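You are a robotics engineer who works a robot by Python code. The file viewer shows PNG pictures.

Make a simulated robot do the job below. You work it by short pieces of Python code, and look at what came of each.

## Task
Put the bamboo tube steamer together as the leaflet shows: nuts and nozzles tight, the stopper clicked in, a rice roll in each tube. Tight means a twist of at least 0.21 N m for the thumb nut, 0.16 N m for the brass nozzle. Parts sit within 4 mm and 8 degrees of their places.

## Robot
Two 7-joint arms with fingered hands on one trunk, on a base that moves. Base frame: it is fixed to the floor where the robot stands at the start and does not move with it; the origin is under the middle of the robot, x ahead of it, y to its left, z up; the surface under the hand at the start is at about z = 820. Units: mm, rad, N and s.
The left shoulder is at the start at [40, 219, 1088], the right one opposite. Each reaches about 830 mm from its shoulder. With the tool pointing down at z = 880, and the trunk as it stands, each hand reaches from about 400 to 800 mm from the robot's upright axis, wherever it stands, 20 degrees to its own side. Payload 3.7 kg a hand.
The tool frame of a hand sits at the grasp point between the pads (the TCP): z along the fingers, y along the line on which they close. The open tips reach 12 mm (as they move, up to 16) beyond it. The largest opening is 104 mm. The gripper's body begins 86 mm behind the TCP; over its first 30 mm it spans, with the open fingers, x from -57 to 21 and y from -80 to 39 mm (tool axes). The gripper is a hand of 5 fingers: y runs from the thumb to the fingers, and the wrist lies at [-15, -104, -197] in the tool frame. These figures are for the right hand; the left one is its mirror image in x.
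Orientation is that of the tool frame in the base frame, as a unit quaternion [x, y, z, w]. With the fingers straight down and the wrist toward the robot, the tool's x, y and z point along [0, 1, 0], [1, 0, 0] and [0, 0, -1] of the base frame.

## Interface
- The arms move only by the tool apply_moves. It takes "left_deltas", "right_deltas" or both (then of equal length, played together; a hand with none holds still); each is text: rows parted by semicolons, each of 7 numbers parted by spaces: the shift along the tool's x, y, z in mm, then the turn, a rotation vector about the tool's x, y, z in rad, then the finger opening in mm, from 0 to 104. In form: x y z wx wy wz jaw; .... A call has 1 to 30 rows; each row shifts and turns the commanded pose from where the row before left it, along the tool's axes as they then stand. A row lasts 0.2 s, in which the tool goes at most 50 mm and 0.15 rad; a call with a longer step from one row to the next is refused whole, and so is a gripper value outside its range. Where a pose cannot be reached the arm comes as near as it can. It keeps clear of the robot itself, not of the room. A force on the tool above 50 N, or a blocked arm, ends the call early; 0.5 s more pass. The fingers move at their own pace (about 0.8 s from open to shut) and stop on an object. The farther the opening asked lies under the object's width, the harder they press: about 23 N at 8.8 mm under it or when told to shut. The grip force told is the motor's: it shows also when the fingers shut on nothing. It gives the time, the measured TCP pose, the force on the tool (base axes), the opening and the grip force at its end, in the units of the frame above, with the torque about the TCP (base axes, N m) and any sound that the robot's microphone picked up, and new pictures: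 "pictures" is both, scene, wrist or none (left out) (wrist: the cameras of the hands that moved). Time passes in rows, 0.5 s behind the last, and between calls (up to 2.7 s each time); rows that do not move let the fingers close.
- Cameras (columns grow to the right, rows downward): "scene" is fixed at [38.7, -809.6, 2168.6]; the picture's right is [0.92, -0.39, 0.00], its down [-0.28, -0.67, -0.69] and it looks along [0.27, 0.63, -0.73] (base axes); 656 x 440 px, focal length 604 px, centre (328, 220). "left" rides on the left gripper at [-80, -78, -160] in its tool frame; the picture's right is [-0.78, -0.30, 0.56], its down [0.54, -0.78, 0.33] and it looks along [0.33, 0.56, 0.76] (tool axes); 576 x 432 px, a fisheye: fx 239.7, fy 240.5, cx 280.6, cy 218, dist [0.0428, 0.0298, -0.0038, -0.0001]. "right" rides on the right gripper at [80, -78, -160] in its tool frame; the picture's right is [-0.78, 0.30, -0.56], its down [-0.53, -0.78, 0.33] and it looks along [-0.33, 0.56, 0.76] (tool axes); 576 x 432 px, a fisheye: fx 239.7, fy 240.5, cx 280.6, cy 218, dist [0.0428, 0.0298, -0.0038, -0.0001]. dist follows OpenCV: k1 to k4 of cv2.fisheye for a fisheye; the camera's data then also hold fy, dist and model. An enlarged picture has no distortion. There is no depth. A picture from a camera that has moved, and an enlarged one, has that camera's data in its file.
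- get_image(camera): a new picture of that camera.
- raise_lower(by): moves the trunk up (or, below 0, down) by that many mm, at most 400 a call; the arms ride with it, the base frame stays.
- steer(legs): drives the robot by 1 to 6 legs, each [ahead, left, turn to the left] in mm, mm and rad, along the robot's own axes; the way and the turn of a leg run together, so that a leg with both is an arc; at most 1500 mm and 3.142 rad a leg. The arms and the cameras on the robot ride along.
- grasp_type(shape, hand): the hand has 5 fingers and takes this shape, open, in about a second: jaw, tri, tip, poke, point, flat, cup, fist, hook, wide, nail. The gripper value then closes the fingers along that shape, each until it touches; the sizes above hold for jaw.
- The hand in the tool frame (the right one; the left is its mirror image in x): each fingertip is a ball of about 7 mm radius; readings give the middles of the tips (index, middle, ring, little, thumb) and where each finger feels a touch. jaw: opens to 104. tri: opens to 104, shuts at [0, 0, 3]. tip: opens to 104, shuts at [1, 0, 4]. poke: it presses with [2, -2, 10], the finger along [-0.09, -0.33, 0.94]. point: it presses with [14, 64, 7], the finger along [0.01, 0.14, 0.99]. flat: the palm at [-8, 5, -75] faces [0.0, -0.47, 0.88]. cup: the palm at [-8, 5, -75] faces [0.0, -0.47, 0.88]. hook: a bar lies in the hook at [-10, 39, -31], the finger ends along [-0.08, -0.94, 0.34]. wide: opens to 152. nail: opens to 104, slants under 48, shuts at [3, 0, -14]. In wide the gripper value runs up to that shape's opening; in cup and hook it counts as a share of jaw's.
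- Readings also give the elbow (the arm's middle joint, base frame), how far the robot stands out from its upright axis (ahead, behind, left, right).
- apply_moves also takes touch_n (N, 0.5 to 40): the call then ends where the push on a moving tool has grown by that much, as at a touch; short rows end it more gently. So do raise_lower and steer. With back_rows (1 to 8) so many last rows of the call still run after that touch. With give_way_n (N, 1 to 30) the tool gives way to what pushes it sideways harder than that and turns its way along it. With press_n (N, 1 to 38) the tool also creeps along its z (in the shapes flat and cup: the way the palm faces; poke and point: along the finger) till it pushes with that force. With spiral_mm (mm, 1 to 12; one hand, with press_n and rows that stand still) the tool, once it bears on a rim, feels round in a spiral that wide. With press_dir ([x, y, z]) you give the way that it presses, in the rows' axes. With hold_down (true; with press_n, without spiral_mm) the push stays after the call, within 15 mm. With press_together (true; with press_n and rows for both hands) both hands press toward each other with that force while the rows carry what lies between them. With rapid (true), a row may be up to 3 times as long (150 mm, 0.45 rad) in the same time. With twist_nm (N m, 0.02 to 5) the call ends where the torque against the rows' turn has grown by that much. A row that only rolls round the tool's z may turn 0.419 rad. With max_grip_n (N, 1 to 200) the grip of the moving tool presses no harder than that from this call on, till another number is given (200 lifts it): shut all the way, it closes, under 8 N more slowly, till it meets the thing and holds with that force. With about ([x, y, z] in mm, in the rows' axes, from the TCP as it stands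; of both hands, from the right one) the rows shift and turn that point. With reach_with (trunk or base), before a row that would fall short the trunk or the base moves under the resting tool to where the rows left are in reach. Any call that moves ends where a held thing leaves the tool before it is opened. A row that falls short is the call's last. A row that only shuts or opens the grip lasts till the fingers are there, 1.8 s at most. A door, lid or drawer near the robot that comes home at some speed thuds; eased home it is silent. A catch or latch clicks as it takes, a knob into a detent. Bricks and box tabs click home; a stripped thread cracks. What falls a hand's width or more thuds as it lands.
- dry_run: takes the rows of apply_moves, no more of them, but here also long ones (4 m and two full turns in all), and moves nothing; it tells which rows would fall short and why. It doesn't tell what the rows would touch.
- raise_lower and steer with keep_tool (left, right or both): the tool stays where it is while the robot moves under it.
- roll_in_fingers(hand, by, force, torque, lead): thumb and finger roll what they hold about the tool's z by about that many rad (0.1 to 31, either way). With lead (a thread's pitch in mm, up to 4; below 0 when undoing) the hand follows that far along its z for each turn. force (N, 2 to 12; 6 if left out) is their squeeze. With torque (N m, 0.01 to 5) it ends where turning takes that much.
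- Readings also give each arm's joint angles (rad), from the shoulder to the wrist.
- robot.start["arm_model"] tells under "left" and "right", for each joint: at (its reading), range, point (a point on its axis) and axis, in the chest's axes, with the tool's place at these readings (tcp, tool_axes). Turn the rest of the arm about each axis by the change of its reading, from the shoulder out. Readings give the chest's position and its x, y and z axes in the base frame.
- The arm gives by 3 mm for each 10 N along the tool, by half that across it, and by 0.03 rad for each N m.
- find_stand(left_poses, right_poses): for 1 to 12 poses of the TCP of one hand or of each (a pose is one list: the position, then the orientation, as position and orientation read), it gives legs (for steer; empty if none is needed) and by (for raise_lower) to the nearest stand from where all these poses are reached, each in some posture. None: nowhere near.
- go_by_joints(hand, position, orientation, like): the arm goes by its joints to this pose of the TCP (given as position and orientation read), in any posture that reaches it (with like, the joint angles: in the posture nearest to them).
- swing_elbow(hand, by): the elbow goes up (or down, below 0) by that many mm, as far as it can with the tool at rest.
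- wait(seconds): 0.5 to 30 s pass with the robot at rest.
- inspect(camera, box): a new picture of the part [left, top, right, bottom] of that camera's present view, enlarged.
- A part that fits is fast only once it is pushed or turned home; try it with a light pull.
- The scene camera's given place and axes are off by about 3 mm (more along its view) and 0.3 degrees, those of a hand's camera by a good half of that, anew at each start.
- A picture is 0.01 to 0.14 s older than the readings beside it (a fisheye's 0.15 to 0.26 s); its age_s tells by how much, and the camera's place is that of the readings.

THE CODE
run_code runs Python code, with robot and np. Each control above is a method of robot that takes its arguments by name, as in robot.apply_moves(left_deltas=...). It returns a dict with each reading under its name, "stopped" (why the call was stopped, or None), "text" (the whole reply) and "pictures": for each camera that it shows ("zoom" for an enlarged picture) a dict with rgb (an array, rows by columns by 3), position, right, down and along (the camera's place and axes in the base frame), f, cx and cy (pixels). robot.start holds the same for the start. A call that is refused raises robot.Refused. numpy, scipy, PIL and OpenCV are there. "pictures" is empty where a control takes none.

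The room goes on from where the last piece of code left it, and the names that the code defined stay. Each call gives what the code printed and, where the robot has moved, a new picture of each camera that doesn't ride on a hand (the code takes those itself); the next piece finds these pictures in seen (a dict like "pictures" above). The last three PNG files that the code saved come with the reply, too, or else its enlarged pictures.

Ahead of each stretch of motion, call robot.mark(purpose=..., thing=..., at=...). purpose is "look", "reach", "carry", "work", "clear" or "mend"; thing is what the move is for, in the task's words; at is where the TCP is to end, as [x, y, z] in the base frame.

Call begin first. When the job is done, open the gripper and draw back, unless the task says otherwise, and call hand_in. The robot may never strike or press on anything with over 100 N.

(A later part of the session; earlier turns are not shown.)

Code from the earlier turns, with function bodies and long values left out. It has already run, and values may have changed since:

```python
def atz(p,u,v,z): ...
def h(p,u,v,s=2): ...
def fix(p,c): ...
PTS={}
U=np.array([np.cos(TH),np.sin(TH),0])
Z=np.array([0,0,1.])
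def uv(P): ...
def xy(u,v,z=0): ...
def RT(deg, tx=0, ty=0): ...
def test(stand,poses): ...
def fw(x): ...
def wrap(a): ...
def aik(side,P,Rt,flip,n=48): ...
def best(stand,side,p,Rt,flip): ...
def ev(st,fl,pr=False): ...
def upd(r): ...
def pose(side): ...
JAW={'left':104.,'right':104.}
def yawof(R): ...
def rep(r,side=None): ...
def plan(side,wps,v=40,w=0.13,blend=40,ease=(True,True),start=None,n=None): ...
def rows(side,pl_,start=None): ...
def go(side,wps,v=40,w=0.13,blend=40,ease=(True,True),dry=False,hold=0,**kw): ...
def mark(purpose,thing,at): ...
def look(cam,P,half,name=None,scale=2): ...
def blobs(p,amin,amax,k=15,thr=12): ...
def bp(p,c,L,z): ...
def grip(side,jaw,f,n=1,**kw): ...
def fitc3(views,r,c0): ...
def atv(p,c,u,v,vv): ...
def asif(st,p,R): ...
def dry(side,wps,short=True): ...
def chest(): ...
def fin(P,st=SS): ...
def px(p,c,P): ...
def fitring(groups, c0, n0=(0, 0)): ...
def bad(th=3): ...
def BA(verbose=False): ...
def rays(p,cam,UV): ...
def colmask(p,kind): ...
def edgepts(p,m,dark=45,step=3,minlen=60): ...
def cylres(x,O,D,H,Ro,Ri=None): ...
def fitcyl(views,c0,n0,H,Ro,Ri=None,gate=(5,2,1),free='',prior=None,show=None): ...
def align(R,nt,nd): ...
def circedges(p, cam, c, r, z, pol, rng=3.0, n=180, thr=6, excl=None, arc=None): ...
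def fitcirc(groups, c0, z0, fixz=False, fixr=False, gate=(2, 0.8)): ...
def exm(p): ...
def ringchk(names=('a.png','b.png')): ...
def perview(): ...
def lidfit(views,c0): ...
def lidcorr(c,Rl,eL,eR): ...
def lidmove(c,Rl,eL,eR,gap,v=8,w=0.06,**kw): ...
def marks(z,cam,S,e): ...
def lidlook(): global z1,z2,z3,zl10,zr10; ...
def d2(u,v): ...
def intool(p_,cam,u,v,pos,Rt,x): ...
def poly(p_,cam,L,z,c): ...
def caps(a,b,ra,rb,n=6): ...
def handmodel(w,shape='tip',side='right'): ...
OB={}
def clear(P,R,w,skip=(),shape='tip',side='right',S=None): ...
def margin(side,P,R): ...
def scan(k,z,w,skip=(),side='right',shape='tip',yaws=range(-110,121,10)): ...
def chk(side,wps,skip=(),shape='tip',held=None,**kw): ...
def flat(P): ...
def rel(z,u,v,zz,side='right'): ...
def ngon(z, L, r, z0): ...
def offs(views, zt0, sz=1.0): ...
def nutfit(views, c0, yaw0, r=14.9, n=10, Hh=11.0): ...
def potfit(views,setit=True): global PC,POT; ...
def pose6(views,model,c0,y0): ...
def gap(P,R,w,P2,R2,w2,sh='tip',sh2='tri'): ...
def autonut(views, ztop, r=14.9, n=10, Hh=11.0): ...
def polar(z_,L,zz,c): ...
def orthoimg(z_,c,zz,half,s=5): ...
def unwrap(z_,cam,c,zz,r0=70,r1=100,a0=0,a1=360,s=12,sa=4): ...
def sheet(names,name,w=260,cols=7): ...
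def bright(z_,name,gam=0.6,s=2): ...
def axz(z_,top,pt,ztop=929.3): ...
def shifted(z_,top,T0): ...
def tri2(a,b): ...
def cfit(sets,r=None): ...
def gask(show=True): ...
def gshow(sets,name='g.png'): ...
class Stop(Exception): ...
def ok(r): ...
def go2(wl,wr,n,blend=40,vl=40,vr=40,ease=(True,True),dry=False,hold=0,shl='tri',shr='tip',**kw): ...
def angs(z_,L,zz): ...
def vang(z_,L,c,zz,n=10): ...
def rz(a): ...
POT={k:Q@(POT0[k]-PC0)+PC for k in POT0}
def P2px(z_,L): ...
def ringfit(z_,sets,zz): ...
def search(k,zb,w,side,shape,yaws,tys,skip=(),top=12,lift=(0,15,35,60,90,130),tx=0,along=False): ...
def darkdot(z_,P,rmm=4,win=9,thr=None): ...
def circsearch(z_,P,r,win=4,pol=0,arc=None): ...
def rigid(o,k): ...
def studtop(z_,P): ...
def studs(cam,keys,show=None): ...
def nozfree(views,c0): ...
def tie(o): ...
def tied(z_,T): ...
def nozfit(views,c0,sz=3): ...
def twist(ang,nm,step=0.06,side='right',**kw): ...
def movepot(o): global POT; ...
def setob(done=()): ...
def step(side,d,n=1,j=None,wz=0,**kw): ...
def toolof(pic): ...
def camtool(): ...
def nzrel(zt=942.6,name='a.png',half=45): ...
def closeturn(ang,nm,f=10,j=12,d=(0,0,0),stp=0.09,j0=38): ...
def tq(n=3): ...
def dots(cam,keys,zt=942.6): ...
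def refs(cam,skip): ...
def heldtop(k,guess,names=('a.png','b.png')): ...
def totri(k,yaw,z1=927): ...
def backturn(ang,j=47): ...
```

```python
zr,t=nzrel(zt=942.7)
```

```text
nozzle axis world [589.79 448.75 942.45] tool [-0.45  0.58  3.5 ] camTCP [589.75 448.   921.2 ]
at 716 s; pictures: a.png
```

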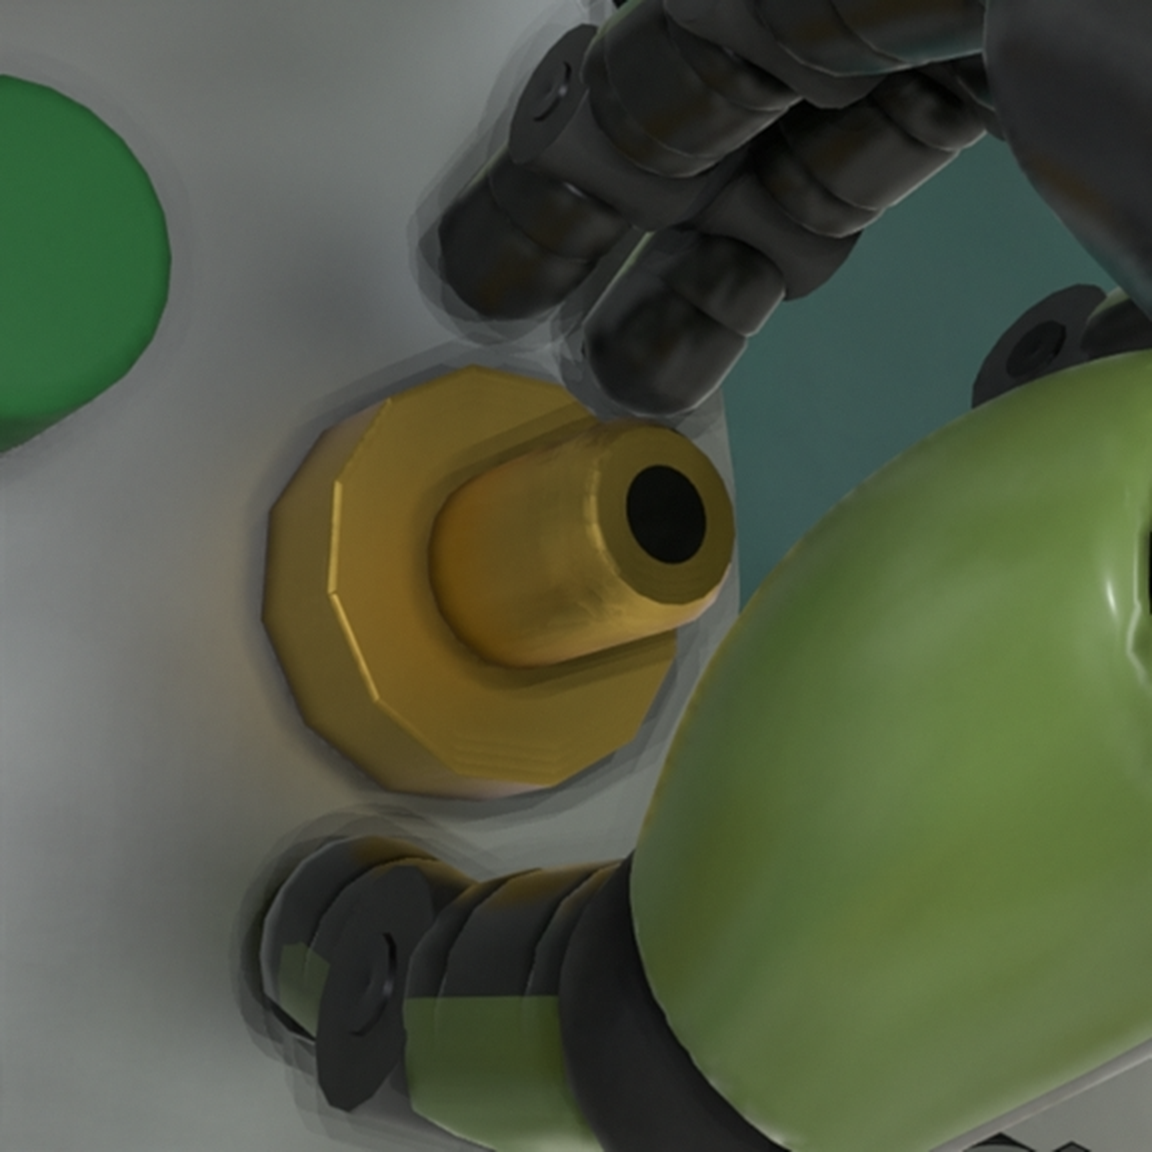

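```python
r=closeturn(1.0,0.24,f=11,d=(-0.7,0,0.5),stp=0.08)
zl2=look('left',POT['P1']+Z*2,26,'b.png'); zr,t=nzrel()
```

```text
t 720.3 stopped: stopped in row 12 (right hand): the torque grew by the amount asked; the commanded pose is now the measured one
  > right joints allow a turn about the tool's z of: [1.745, -1.047]
  > stopped in row 12 (right hand): the torque grew by the amount asked; the commanded pose is now the measured one
  right uvz [591.47 447.5  921.4 ] yaw 90.1 zax [ 0.01  0.   -1.  ] F [ 3.84 -0.75  0.5 ] T [0.06 0.02 0.23] w 29.1 g 10.7
    q [1.442, 0.002, -1.733, 1.428, 1.475, -0.745, -0.031] elbow [ 579.   55. 1176.]
     right_touch [[7.5, 19.8, 3.9], [-5.1, 16.3, 3.4], None, None, [-0.6, -15.9, 2.0]]
    tips [[8.8, 23.0, 4.5], [-8.6, 21.0, 2.8], [-24.6, -3.9, -66.1], [-36.8, -4.9, -69.6], [-3.4, -21.4, 2.5]] None
   nozzle axis world [589.26 449.01 942.54] tool [4.2  1.32 3.47] camTCP [593.45 447.73 921.29]
at 720 s; pictures: scene, b.png, a.png
```

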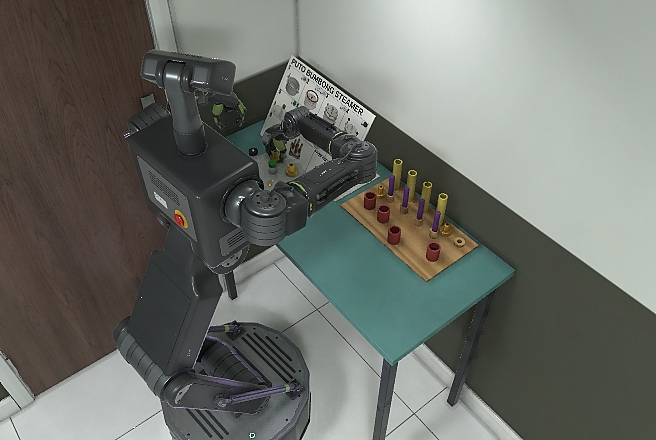

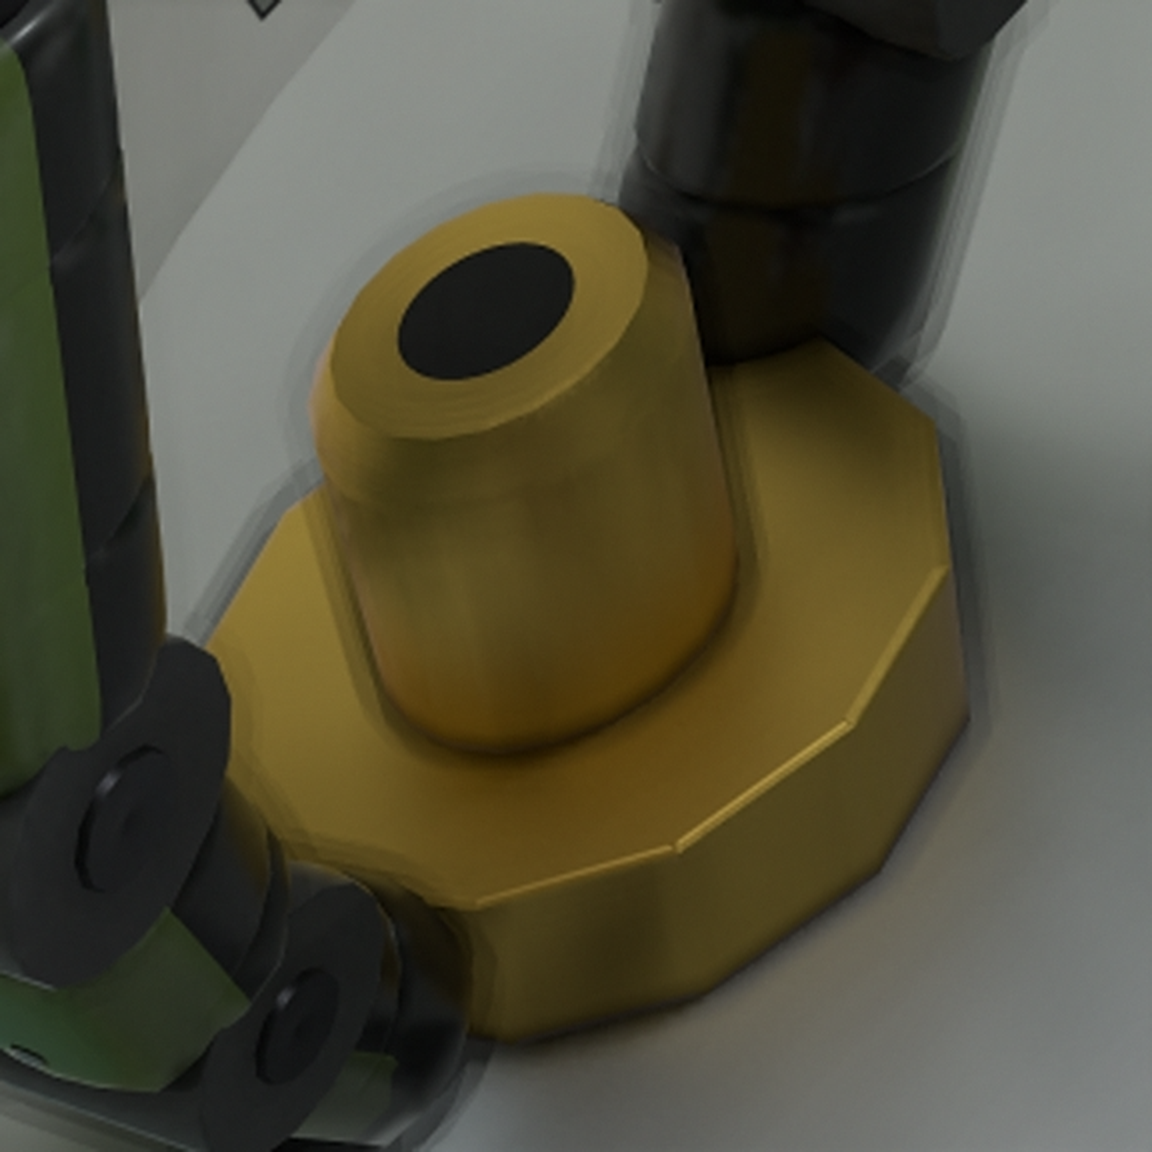

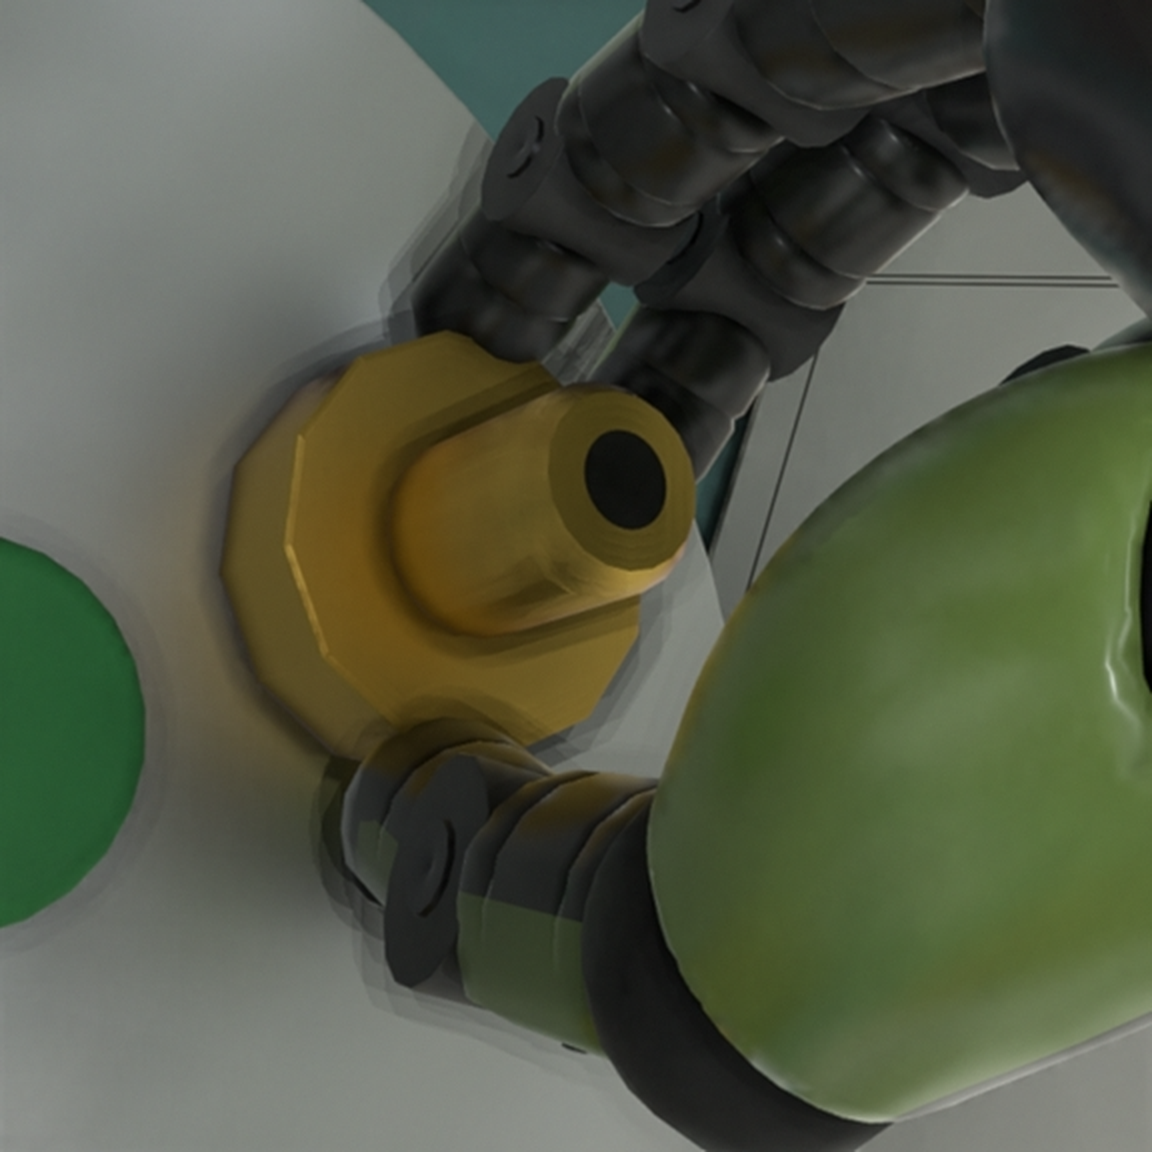

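```python
p,R=pose('right')
mark('clear','brass nozzle',p+Z*55)
r=ok(step('right',[2.5,0.5,0],1,j=47,max_grip_n=8))
scan('N4',858.3,27,yaws=range(-110,121,10))
search('N4',855,27,'right','tip',range(-10,61,10),(0,6,10,14,18))
```

```text
t 721.0 stopped: None
  > right joints allow a turn about the tool's z of: [1.745, -1.047]
  right uvz [587.89 448.8  921.9 ] yaw 90.0 zax [ 0. -0. -1.] F [ 0.24 -0.27 -0.3 ] T [-0.01  0.03  0.03] w 36.4 g 0.0
    q [1.445, 0.0, -1.737, 1.44, 1.459, -0.745, 0.002] elbow [ 581.   56. 1174.]
N4 right -50:-1R4(0.60)
N4 right 8.4 cupR4 y20 t14 m0.48 | 8.4 cupR4 y20 t10 m0.52 | 8.1 wall y20 t18 m0.43 | 6.1 T4 y30 t6 m0.49 | 5.6 cupR4 y10 t18 m0.53 | 5.5 cupR4 y10 t14 m0.57 | 5.4 wall y30 t10 m0.43 | 4.2 R4 y20 t6 m0.56 | 3.8 R4 y10 t10 m0.60 | 3.2 cupR4 y0 t18 m0.62 | 2.5 wall y30 t14 m0.37 | 2.5 R4 y0 t14 m0.64
at 721 s; pictures: scene
```

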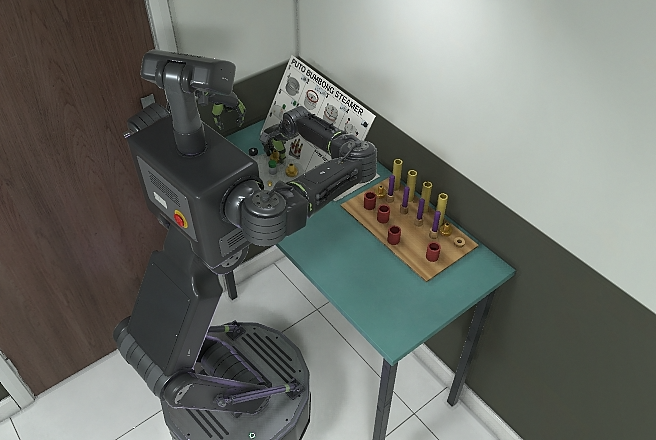

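```python
p,R=pose('right')
r=ok(go('right',[(p+Z*25,R,48),(xy(598,425,978),RT(80),70)],v=22,blend=15))
r=robot.grasp_type(shape='tip',hand='right'); JAW['right']=104; rep(r,'right')
N4=PTS['N4']; R4_=RT(21,0,11); G4=np.r_[N4[:2],855]-R4_@np.array([0.3,0,3.5])
wps=[(xy(650,200,995),RT(50,0,4),50),(xy(790,-20,1000),RT(25,0,10),27),(G4+Z*115,R4_,27),(G4+Z*50,R4_,27)]
chk('right',wps,('N4',),blend=25)
for dz in (110,90,70,50,30,15,0):
    S=handmodel(27); o={k:clear(G4+Z*dz,R4_,27,[j for j in OB if j!=k],S=S) for k in ('T4','R4','cupR4','ring','T3')}
    print(dz,{k:(round(v_[0],1),v_[1]) for k,v_ in o.items()})
go('right',wps,v=[45,45,30,20],blend=25,dry=True)
```

```text
t 722.6 stopped: None
  > right joints allow a turn about the tool's z of: [1.92, -1.396]
  right uvz [600.04 426.26 976.7 ] yaw 80.1 zax [ 0.  0. -1.] F [-0.29  0.08 -0.1 ] T [0.03 0.   0.04] w 68.1 g 0.1
    q [1.569, 0.089, -1.707, 1.593, 1.388, -0.805, 0.295] elbow [ 587.   27. 1217.]
t 723.5 stopped: None
  right uvz [600.01 426.16 976.5 ] yaw 80.2 zax [ 0. -0. -1.] F [-0.42  0.74  0.4 ] T [-0.02  0.04  0.  ] w 98.5 g 0.1
    q [1.569, 0.089, -1.705, 1.592, 1.389, -0.806, 0.291] elbow [ 587.   27. 1217.]
clearance (np.float64(10.999491210648216), 'wall', array([849., -53., 940.]))
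110 {'T4': (np.float64(11.0), 'wall'), 'R4': (np.float64(11.0), 'wall'), 'cupR4': (np.float64(11.0), 'wall'), 'ring': (np.float64(11.0), 'wall'), 'T3': (np.float64(11.0), 'wall')}
90 {'T4': (np.float64(11.0), 'wall'), 'R4': (np.float64(11.0), 'wall'), 'cupR4': (np.float64(11.0), 'wall'), 'ring': (np.float64(11.0), 'wall'), 'T3': (np.float64(11.0), 'wall')}
70 {'T4': (np.float64(11.0), 'wall'), 'R4': (np.float64(11.0), 'wall'), 'cupR4': (np.float64(11.0), 'wall'), 'ring': (np.float64(11.0), 'wall'), 'T3': (np.float64(11.0), 'wall')}
50 {'T4': (np.float64(11.0), 'wall'), 'R4': (np.float64(11.0), 'wall'), 'cupR4': (np.float64(11.0), 'wall'), 'ring': (np.float64(11.0), 'wall'), 'T3': (np.float64(11.0), 'wall')}
30 {'T4': (np.float64(11.0), 'wall'), 'R4': (np.float64(11.0), 'wall'), 'cupR4': (np.float64(11.0), 'wall'), 'ring': (np.float64(11.0), 'wall'), 'T3': (np.float64(11.0), 'wall')}
15 {'T4': (np.float64(11.0), 'wall'), 'R4': (np.float64(11.0), 'wall'), 'cupR4': (np.float64(11.0), 'wall'), 'ring': (np.float64(11.0), 'wall'), 'T3': (np.float64(11.0), 'wall')}
0 {'T4': (np.float64(11.0), 'wall'), 'R4': (np.float64(11.0), 'wall'), 'cupR4': (np.float64(8.7), 'cupR4'), 'ring': (np.float64(11.0), 'wall'), 'T3': (np.float64(11.0), 'wall')}
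18 rows; every row is in reach
right fingertips at the last pose, as now bent (base frame): [[877.0, 207.0, 905.0], [838.0, 155.0, 949.0], [845.0, 138.0, 957.0], [852.0, 127.0, 960.0], [782.0, 136.0, 905.0]]
at 723 s; pictures: scene
```

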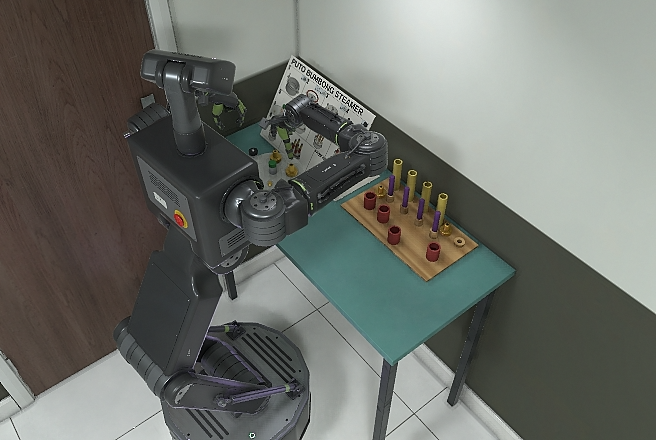

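```python
mark('reach','brass nozzle',G4)
wps=[(xy(650,200,995),RT(50,0,4),50),(xy(790,-20,1000),RT(25,0,10),27),(G4+Z*118-U*3,R4_,27),(G4+Z*48-U*1,R4_,27)]
r=ok(go('right',wps,v=[45,45,24,16],blend=20,hold=1))
```

```text
t 728.7 stopped: None
  > right joints allow a turn about the tool's z of: [2.094, -0.698]
  right uvz [844.76 -56.77 904.1 ] yaw 20.9 zax [-0.07  0.18 -0.98] F [-0.25  0.59  0.1 ] T [ 0.01 -0.01  0.02] w 26.7 g 0.1
    q [1.377, 0.944, -1.669, 1.185, 1.829, -0.653, -0.105] elbow [ 492. -220. 1177.]
at 729 s; pictures: scene
```

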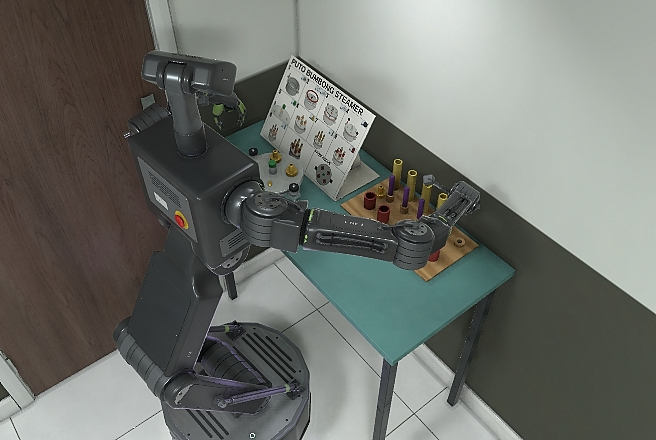

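```python
def nzworld(P0,name='a.png',half=50,win=14):
    # vector from the pinch's middle to the spigot's top, in base axes
    p,R=camtool(); ps,_=pose('right'); dz=(p[2]-ps[2])/2
    z_=look('right',P0-Z*8,half,name); dd=darkdot(z_,P0,win=win)
    P=atz(fix(z_,'right'),*h(z_,*dd)[1:],P0[2]+dz); d=P-(p+R@np.array([0.3,0,3.5])); print('   top world',uv(P),'from pinch',uv(d),'camTCP',uv(p)); return z_,d
zr,d=nzworld(N4,half=70)
```

```text
top world [848.19 -52.9  864.42] from pinch [  3.31   2.24 -37.52] camTCP [845.23 -56.06 905.31]
at 729 s; pictures: a.png
```

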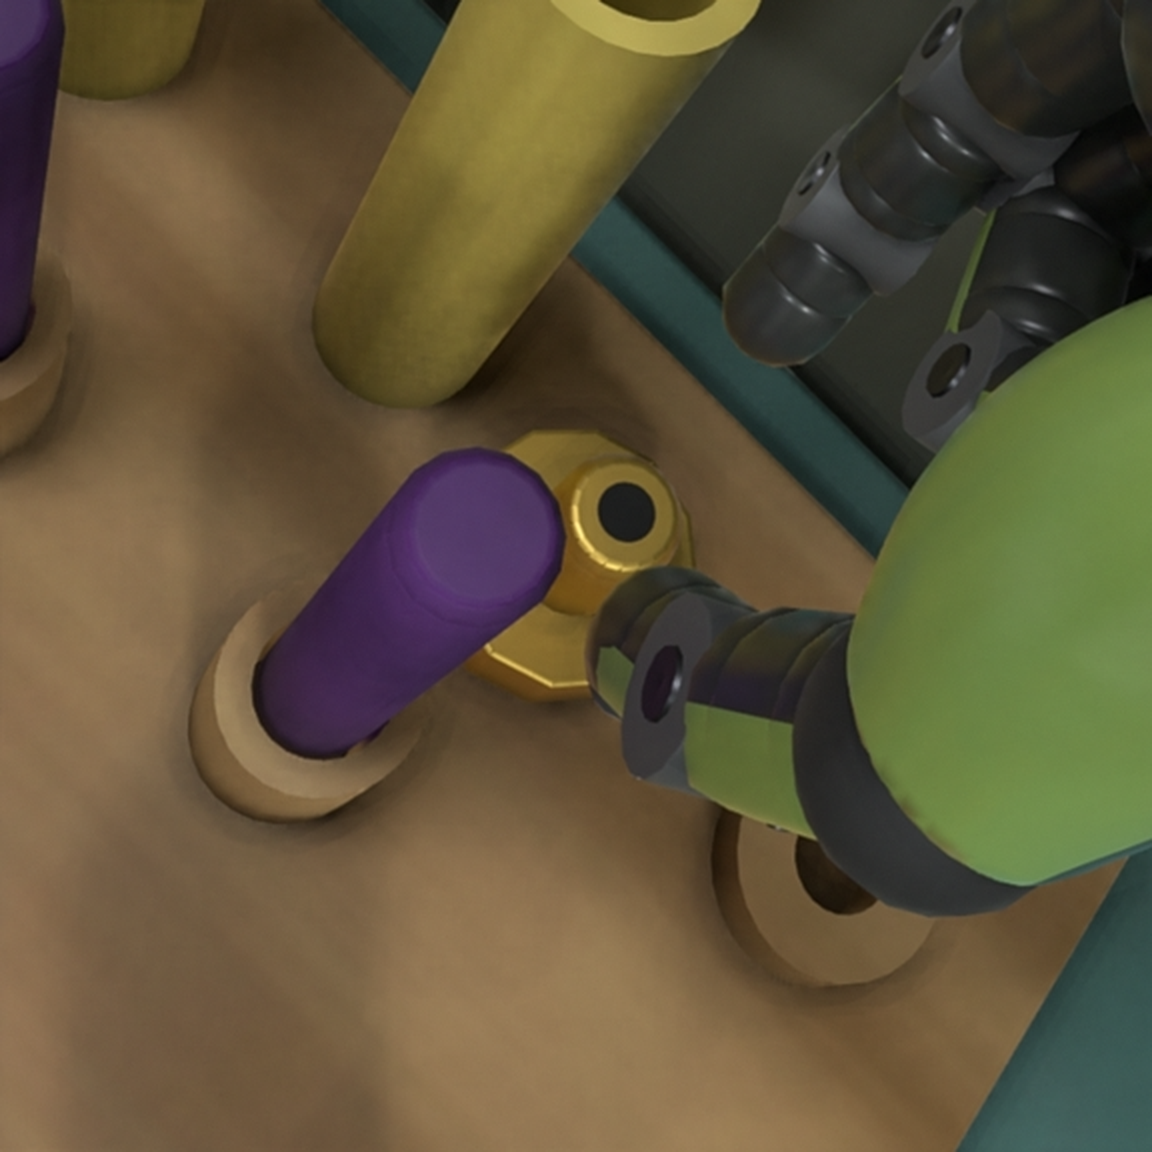

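```python
p,R=pose('right'); tgt=p+d-Z*8.8
r=ok(go('right',[(np.r_[tgt[:2],p[2]-14],R,27),(tgt,R,27)],v=11,blend=8,hold=1))
```

```text
t 730.4 stopped: None
  > right joints allow a turn about the tool's z of: [0.0, -0.698]
  right uvz [848.14 -54.28 858.2 ] yaw 20.9 zax [-0.07  0.18 -0.98] F [-1.25  0.35 -0.6 ] T [-0.01 -0.02 -0.01] w 26.7 g 0.0
    q [1.267, 0.885, -1.628, 1.086, 1.866, -0.595, -0.195] elbow [ 498. -209. 1153.]
at 730 s; pictures: scene
```

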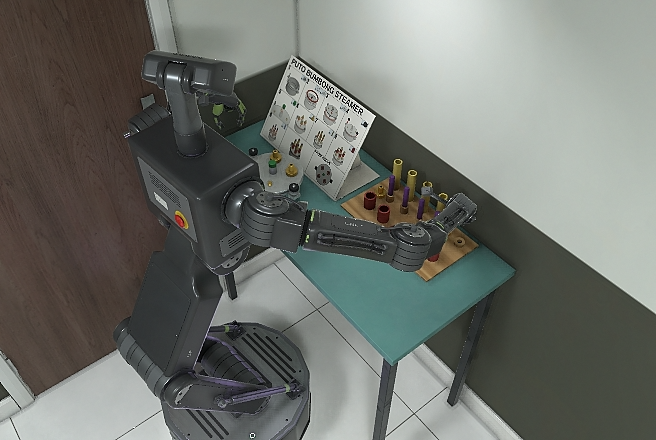

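```python
zr,d=nzworld(N4,half=50); p,R=pose('right'); print(R.T@np.r_[d[:2],0])
```

```text
Traceback (most recent call last):
  File "code247", line 1, in <module>
    zr,d=nzworld(N4,half=50); p,R=pose('right'); print(R.T@np.r_[d[:2],0])
         ~~~~~~~^^^^^^^^^^^^
  File "code245", line 5, in nzworld
    P=atz(fix(z_,'right'),*h(z_,*dd)[1:],P0[2]+dz); d=P-(p+R@np.array([0.3,0,3.5])); print('   top world',uv(P),'from pinch',uv(d),'camTCP',uv(p)); return z_,d
                           ~^^^^^^^^
TypeError: Value after * must be an iterable, not NoneType
at 730 s; pictures: a.png
```

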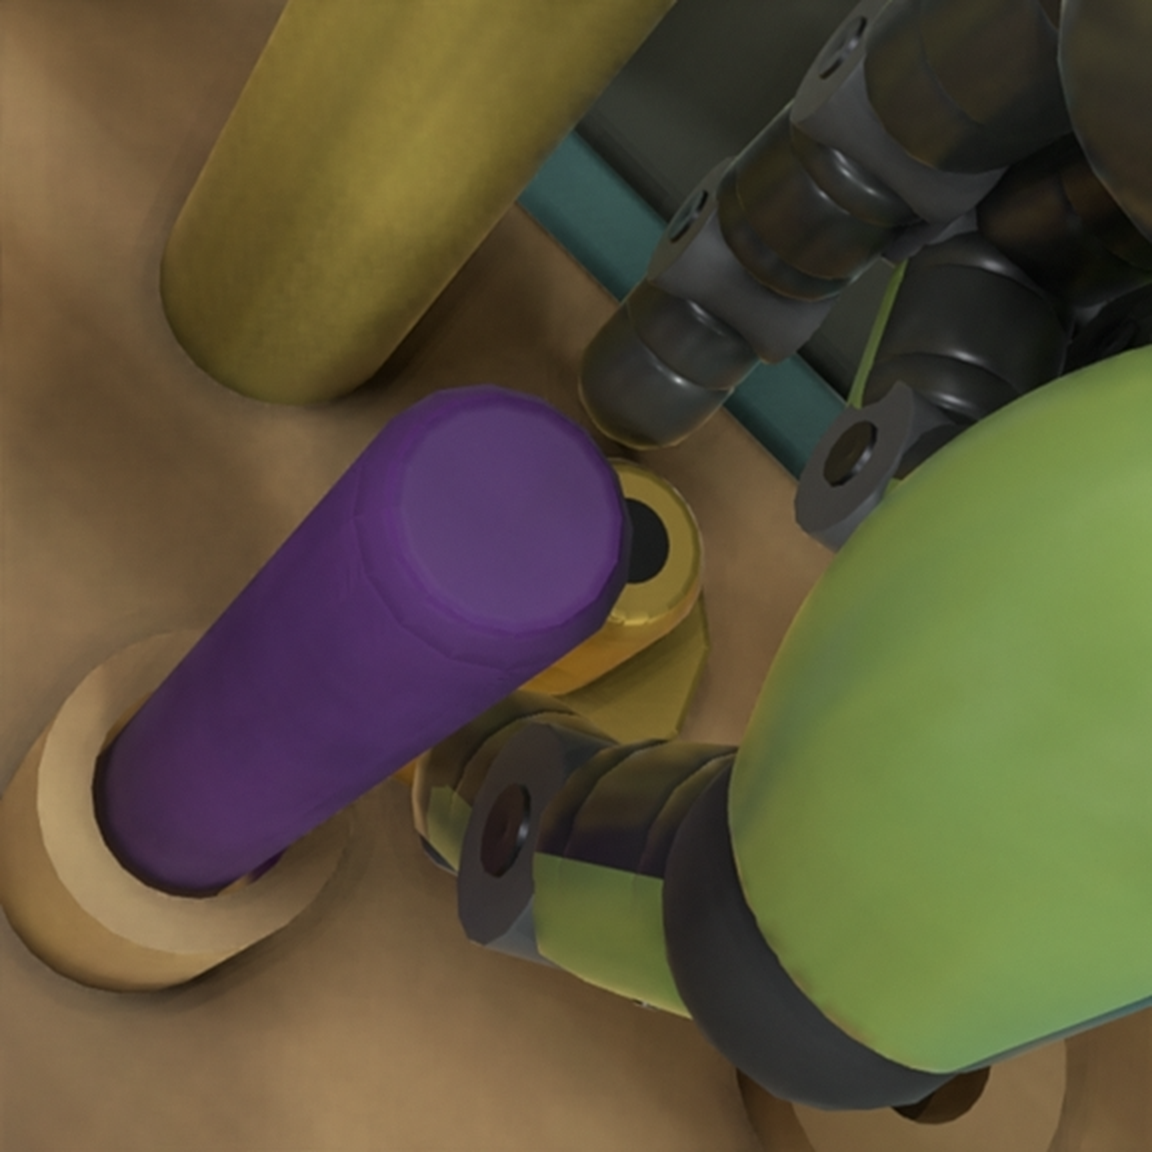

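```python
def frompinch(z_,px,zt):
    p,R=camtool(); ps,_=pose('right'); dz=(p[2]-ps[2])/2
    P=atz(fix(z_,'right'),*h(z_,*px)[1:],zt+dz); d=P-(p+R@np.array([0.3,0,3.5])); print('   top world',uv(P),'from pinch',uv(d),'tool',R.T@np.r_[d[:2],0]); return d
z_=look('right',N4-Z*8,50); d=frompinch(z_,(631,541),N4[2])
```

```text
top world [847.95 -54.8  864.55] from pinch [ 0.04 -1.17  8.26] tool [-1.08 -0.38 -0.22]
at 730 s; pictures: 1130_zoom.png
```

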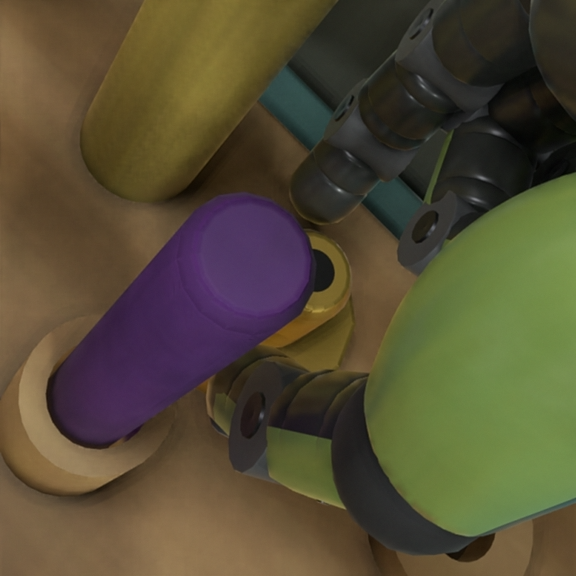

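```python
r=ok(step('right',[-1.5,-0.4,0],1,j=23,max_grip_n=8))
r=grip('right',4,8,n=2)
OB.pop('N4',None)
p,R=pose('right')
mark('carry','brass nozzle',np.r_[POT['P4'][:2],943])
print('clear up',[clear(p+Z*dz,R,16,S=np.r_[handmodel(16),[[0,0,22,18.5]]]) for dz in (10,40,70,100)])
r=ok(go('right',[(p+Z*40,R,4)],v=12,ease=(True,False)))
```

```text
t 731.1 stopped: None
  > right joints allow a turn about the tool's z of: [0.0, -0.698]
  right uvz [849.54 -55.6  857.8 ] yaw 20.8 zax [-0.07  0.18 -0.98] F [ 0.51 -0.04  0.8 ] T [0.02 0.   0.03] w 24.5 g 0.1
    q [1.264, 0.883, -1.623, 1.075, 1.873, -0.599, -0.206] elbow [ 497. -208. 1151.]
     right_touch [[1.3, 8.7, 2.8], None, None, None, None]
t 732.6 stopped: None
  > right joints allow a turn about the tool's z of: [0.0, -0.698]
  right uvz [849.4  -55.35 857.6 ] yaw 20.8 zax [-0.07  0.18 -0.98] F [-0.26  0.18  0.1 ] T [0.   0.01 0.03] w 16.8 g 8.1
    q [1.262, 0.883, -1.623, 1.077, 1.873, -0.597, -0.206] elbow [ 497. -208. 1151.]
     right_mean force [0.09, -0.06, -0.06]
     right_touch [[0.8, 7.6, 2.5], None, None, None, [-0.2, -8.6, 1.9]]
    tips [[0.9, 13.7, 3.1], [-7.7, -4.1, -53.5], [-24.9, -7.0, -62.7], [-35.7, -6.7, -68.1], [0.1, -13.9, 2.4]]
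clear up [(np.float64(9.160451294865979), 'cupR4'), (np.float64(10.016804470590095), 'T4'), (np.float64(10.016804470590095), 'T4'), (np.float64(10.016804470590095), 'T4')]
t 734.1 stopped: None
  > right joints allow a turn about the tool's z of: [2.094, -0.698]
  right uvz [849.48 -56.2  898.7 ] yaw 20.8 zax [-0.07  0.18 -0.98] F [-0.15 -0.17 -1.  ] T [-0.    0.02  0.01] w 16.7 g 7.7
    q [1.356, 0.923, -1.656, 1.147, 1.847, -0.648, -0.136] elbow [ 497. -216. 1176.]
     right_touch [[0.6, 7.7, 3.1], None, None, None, [-0.6, -7.5, 1.6]]
at 734 s; pictures: scene
```

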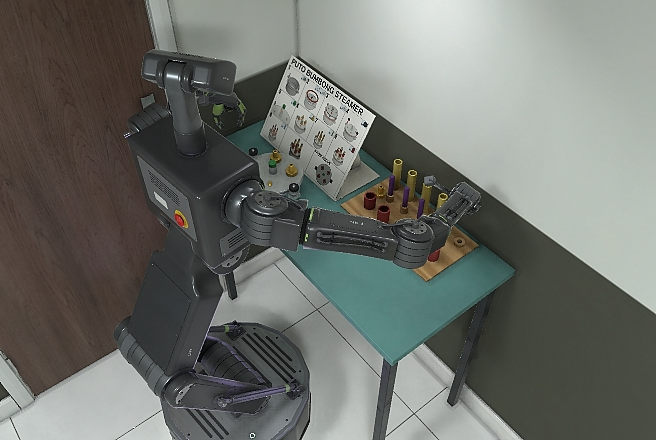

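```python
p,R=pose('right'); Rp=RT(65,0,11); P4=POT['P4']; hov=np.r_[P4[:2],951]-Rp@np.array([0.3,0,3.5])
wps=[(np.r_[p[:2],940]-U*1,R,4),(np.r_[p[:2],985]-U*3,R,4),(xy(660,180,1005),RT(45,0,11),4),(np.r_[hov[:2],995],Rp,4),(hov,Rp,4)]
chk('right',wps,('P4',),held=(16,22,18.5),blend=22); print(uv(hov),gap(hov,Rp,16,*pose('left'),40))
go('right',wps,v=[16,22,45,45,14],w=0.14,blend=22,dry=True)
```

```text
clearance (np.float64(10.79574642760258), 'wall', array([849., -56., 903.]))
[508.02 446.42 954.38] 109.4402269143382
23 rows; every row is in reach
right fingertips at the last pose, as now bent (base frame): [[371.0, 581.0, 950.0], [389.0, 561.0, 1009.0], [406.0, 556.0, 1012.0], [419.0, 553.0, 1015.0], [368.0, 554.0, 951.0]]
at 734 s; pictures: scene
```

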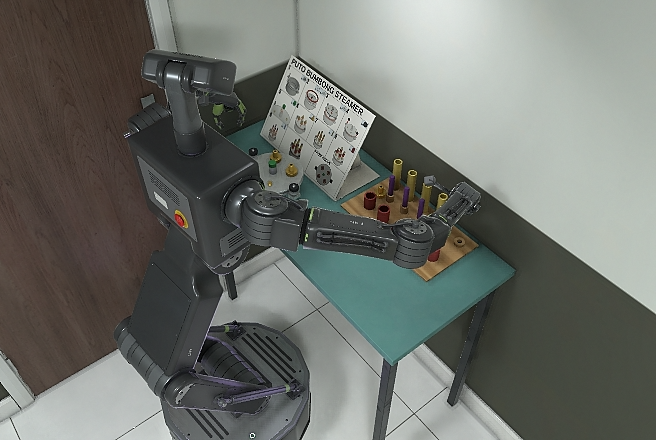

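```python
r=ok(go('right',wps,v=[16,22,45,45,14],w=0.14,blend=22,hold=1))
```

```text
t 739.7 stopped: None
  > right joints allow a turn about the tool's z of: [1.396, -1.92]
  right uvz [508.88 450.02 953.1 ] yaw 64.9 zax [-0.17  0.08 -0.98] F [-0.66  1.01 -1.9 ] T [-0.02  0.01  0.01] w 16.7 g 7.7
    q [1.529, 0.009, -1.756, 1.789, 1.065, -0.843, 1.021] elbow [ 583.   50. 1200.]
     right_touch [[1.1, 10.1, 3.1], None, None, None, [0.2, -7.5, 1.6]]
at 740 s; pictures: scene
```

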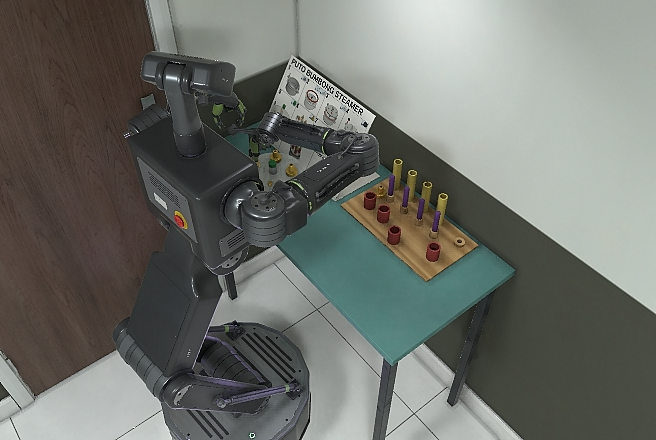

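```python
p,R=pose('right')
T,(zr,zl)=heldtop('P4',p+Z*5); print(uv(T-POT['P4']))
```

```text
right P3 [508.95 363.33 918.6 ] d [-0.51 -1.07  0.  ] r 4.80 e 0.03
   right P1 no dot
   right dot P2 [591.21 365.54 942.6 ] d [-0.31 -1.08  0.  ]
   left P3 [508.23 363.57 918.6 ] d [-1.23 -0.83  0.  ] r 4.81 e 0.05
   left dot P1 [588.46 448.44 942.6 ] d [-1.05 -0.58  0.  ]
   left P2 no dot
held top [507.62 451.02 957.17] miss [np.float64(0.05), np.float64(0.05)]
[ 0.47  4.19 38.57]
at 740 s; pictures: a.png, b.png
```

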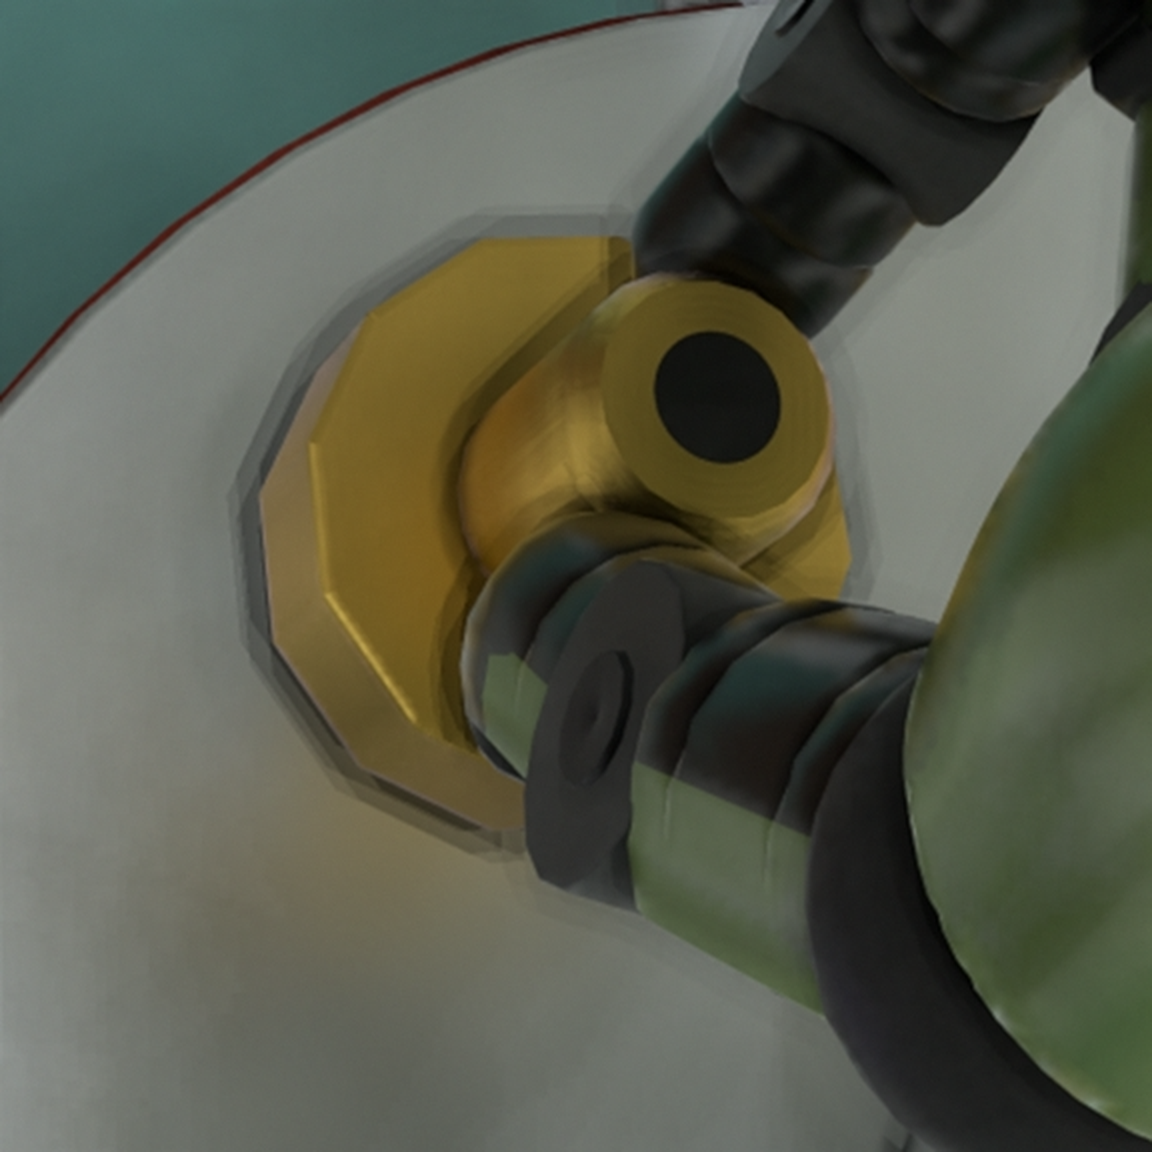

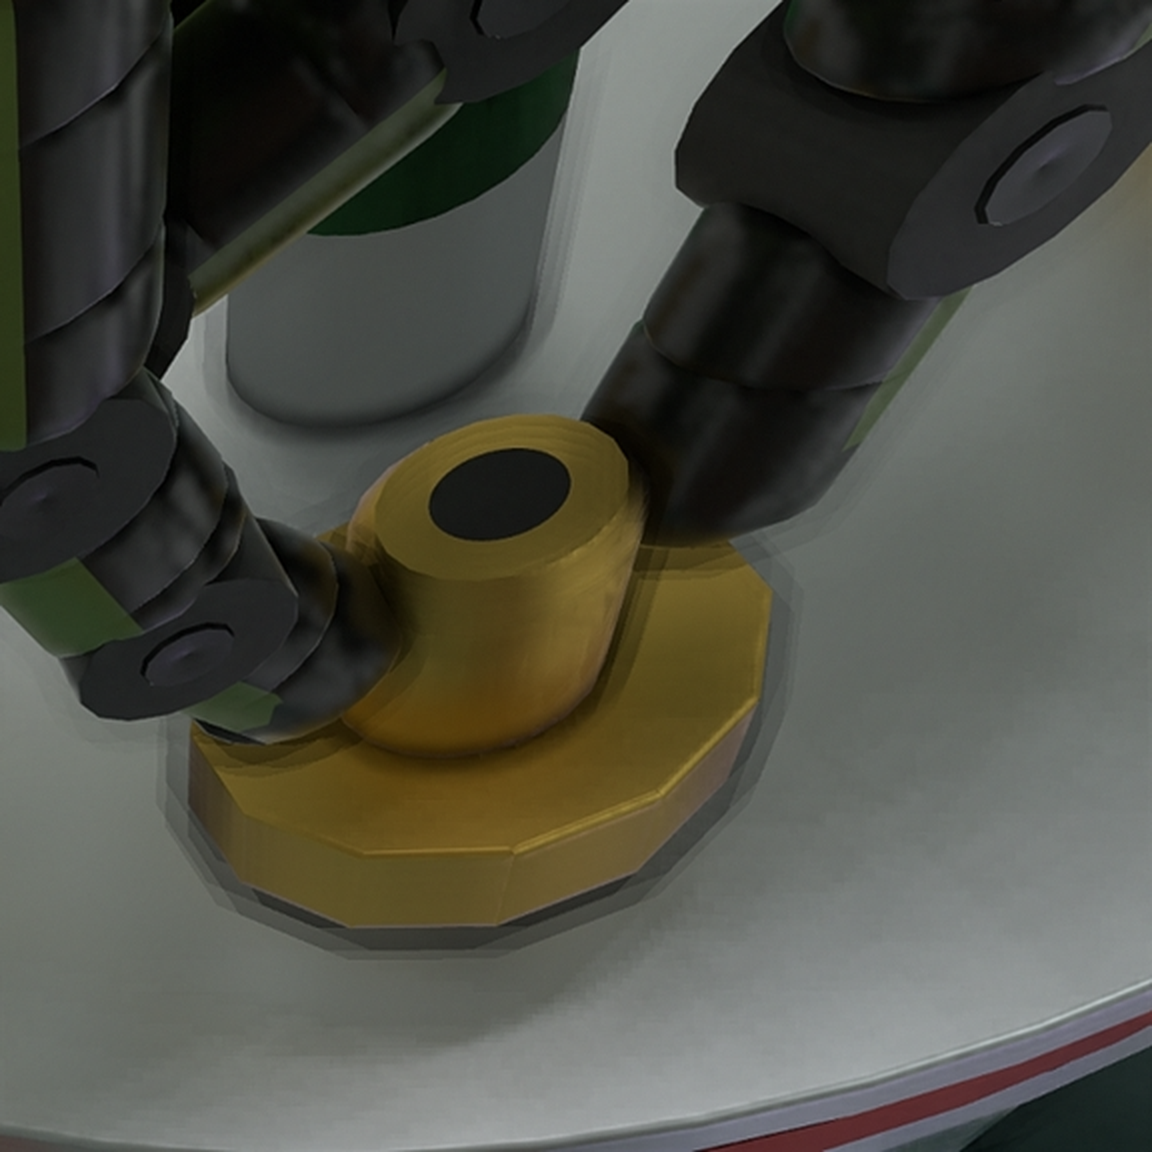

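```python
vr=(tied(zr,tie(refs('right','P4'))),tuple(darkdot(zr,T)),[(481,238),(366,316),(310,443),(326,596),(412,724)],[(261,497),(274,645),(358,768),(484,828)])
vl=(tied(zl,tie(refs('left','P4'))),tuple(darkdot(zl,T)),[(243,815),(362,855),(514,855),(662,797),(758,700),(773,596)],[(241,882),(352,926),(497,924),(640,871)])
t,n,b=nozfit([vr,vl],T)
for v_ in (vr,vl): nozfit([v_],T)
print('d',uv(b-POT['P4']))
```

```text
right P3 [508.96 363.33 918.6 ] d [-0.51 -1.07  0.  ] r 4.80 e 0.03
   right P1 no dot
   right dot P2 [591.21 365.54 942.6 ] d [-0.3  -1.07  0.  ]
   left P3 [508.23 363.56 918.6 ] d [-1.24 -0.84  0.  ] r 4.81 e 0.04
   left dot P1 [588.46 448.44 942.6 ] d [-1.05 -0.58  0.  ]
   left P2 no dot
  nozzle top [507.57 451.04 957.28] n [-0.01  0.01  1.  ] bottom [507.96 450.57 922.58] rms 0.40
  nozzle top [507.18 450.68 958.27] n [-0.01  0.01  1.  ] bottom [507.71 450.41 923.58] rms 0.21
  nozzle top [507.4  451.32 957.61] n [-0.02  0.02  1.  ] bottom [507.97 450.63 922.92] rms 0.45
d [0.81 3.75 3.98]
at 740 s; pictures: 1163_zoom.png, 1165_zoom.png, 1167_zoom.png
```

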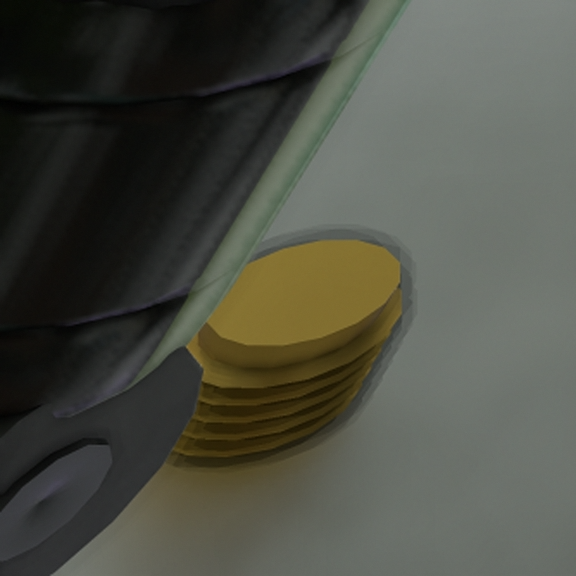

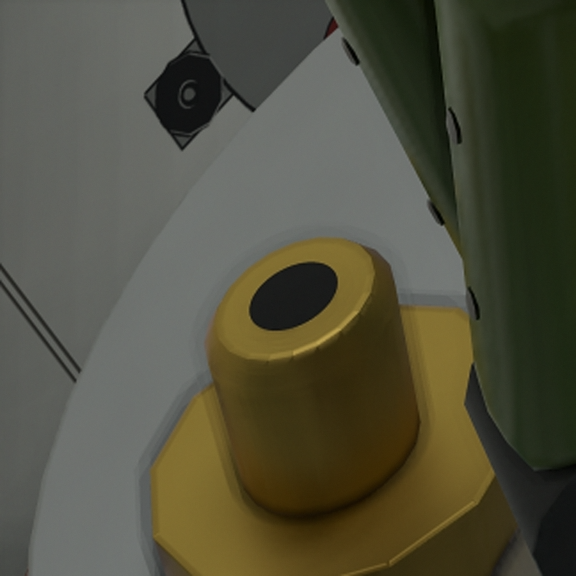

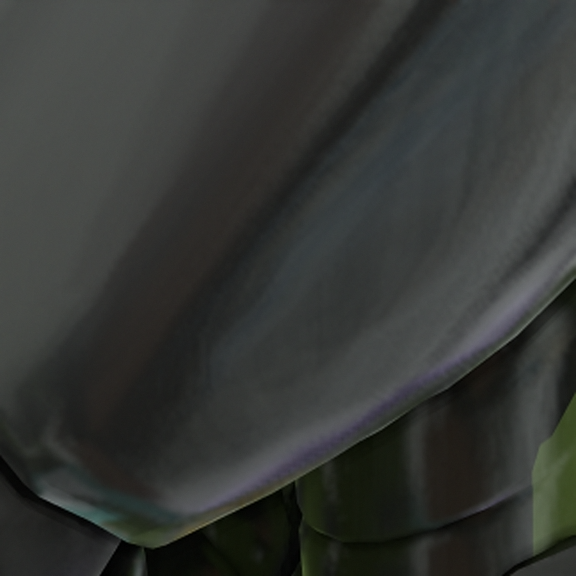

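```python
top0,bot0=t.copy(),b.copy()
p,R=pose('right'); d=POT['P4']-b; d[2]=-2.0
r=ok(go('right',[(p+d,R,4)],v=2.5,ease=(False,False),hold=2))
```

```text
t 740.6 stopped: None
  > right joints allow a turn about the tool's z of: [1.396, -1.92]
  right uvz [506.47 444.67 950.4 ] yaw 64.9 zax [-0.17  0.07 -0.98] F [-0.33 -0.43 -1.  ] T [0.04 0.01 0.01] w 16.7 g 7.7
    q [1.524, 0.023, -1.761, 1.806, 1.049, -0.845, 1.03] elbow [ 582.   46. 1194.]
     right_mean force [-0.04, -0.15, -1.65]
     right_touch [[1.5, 8.7, 3.2], None, None, None, [0.2, -8.1, 2.0]]
at 741 s; pictures: scene
```

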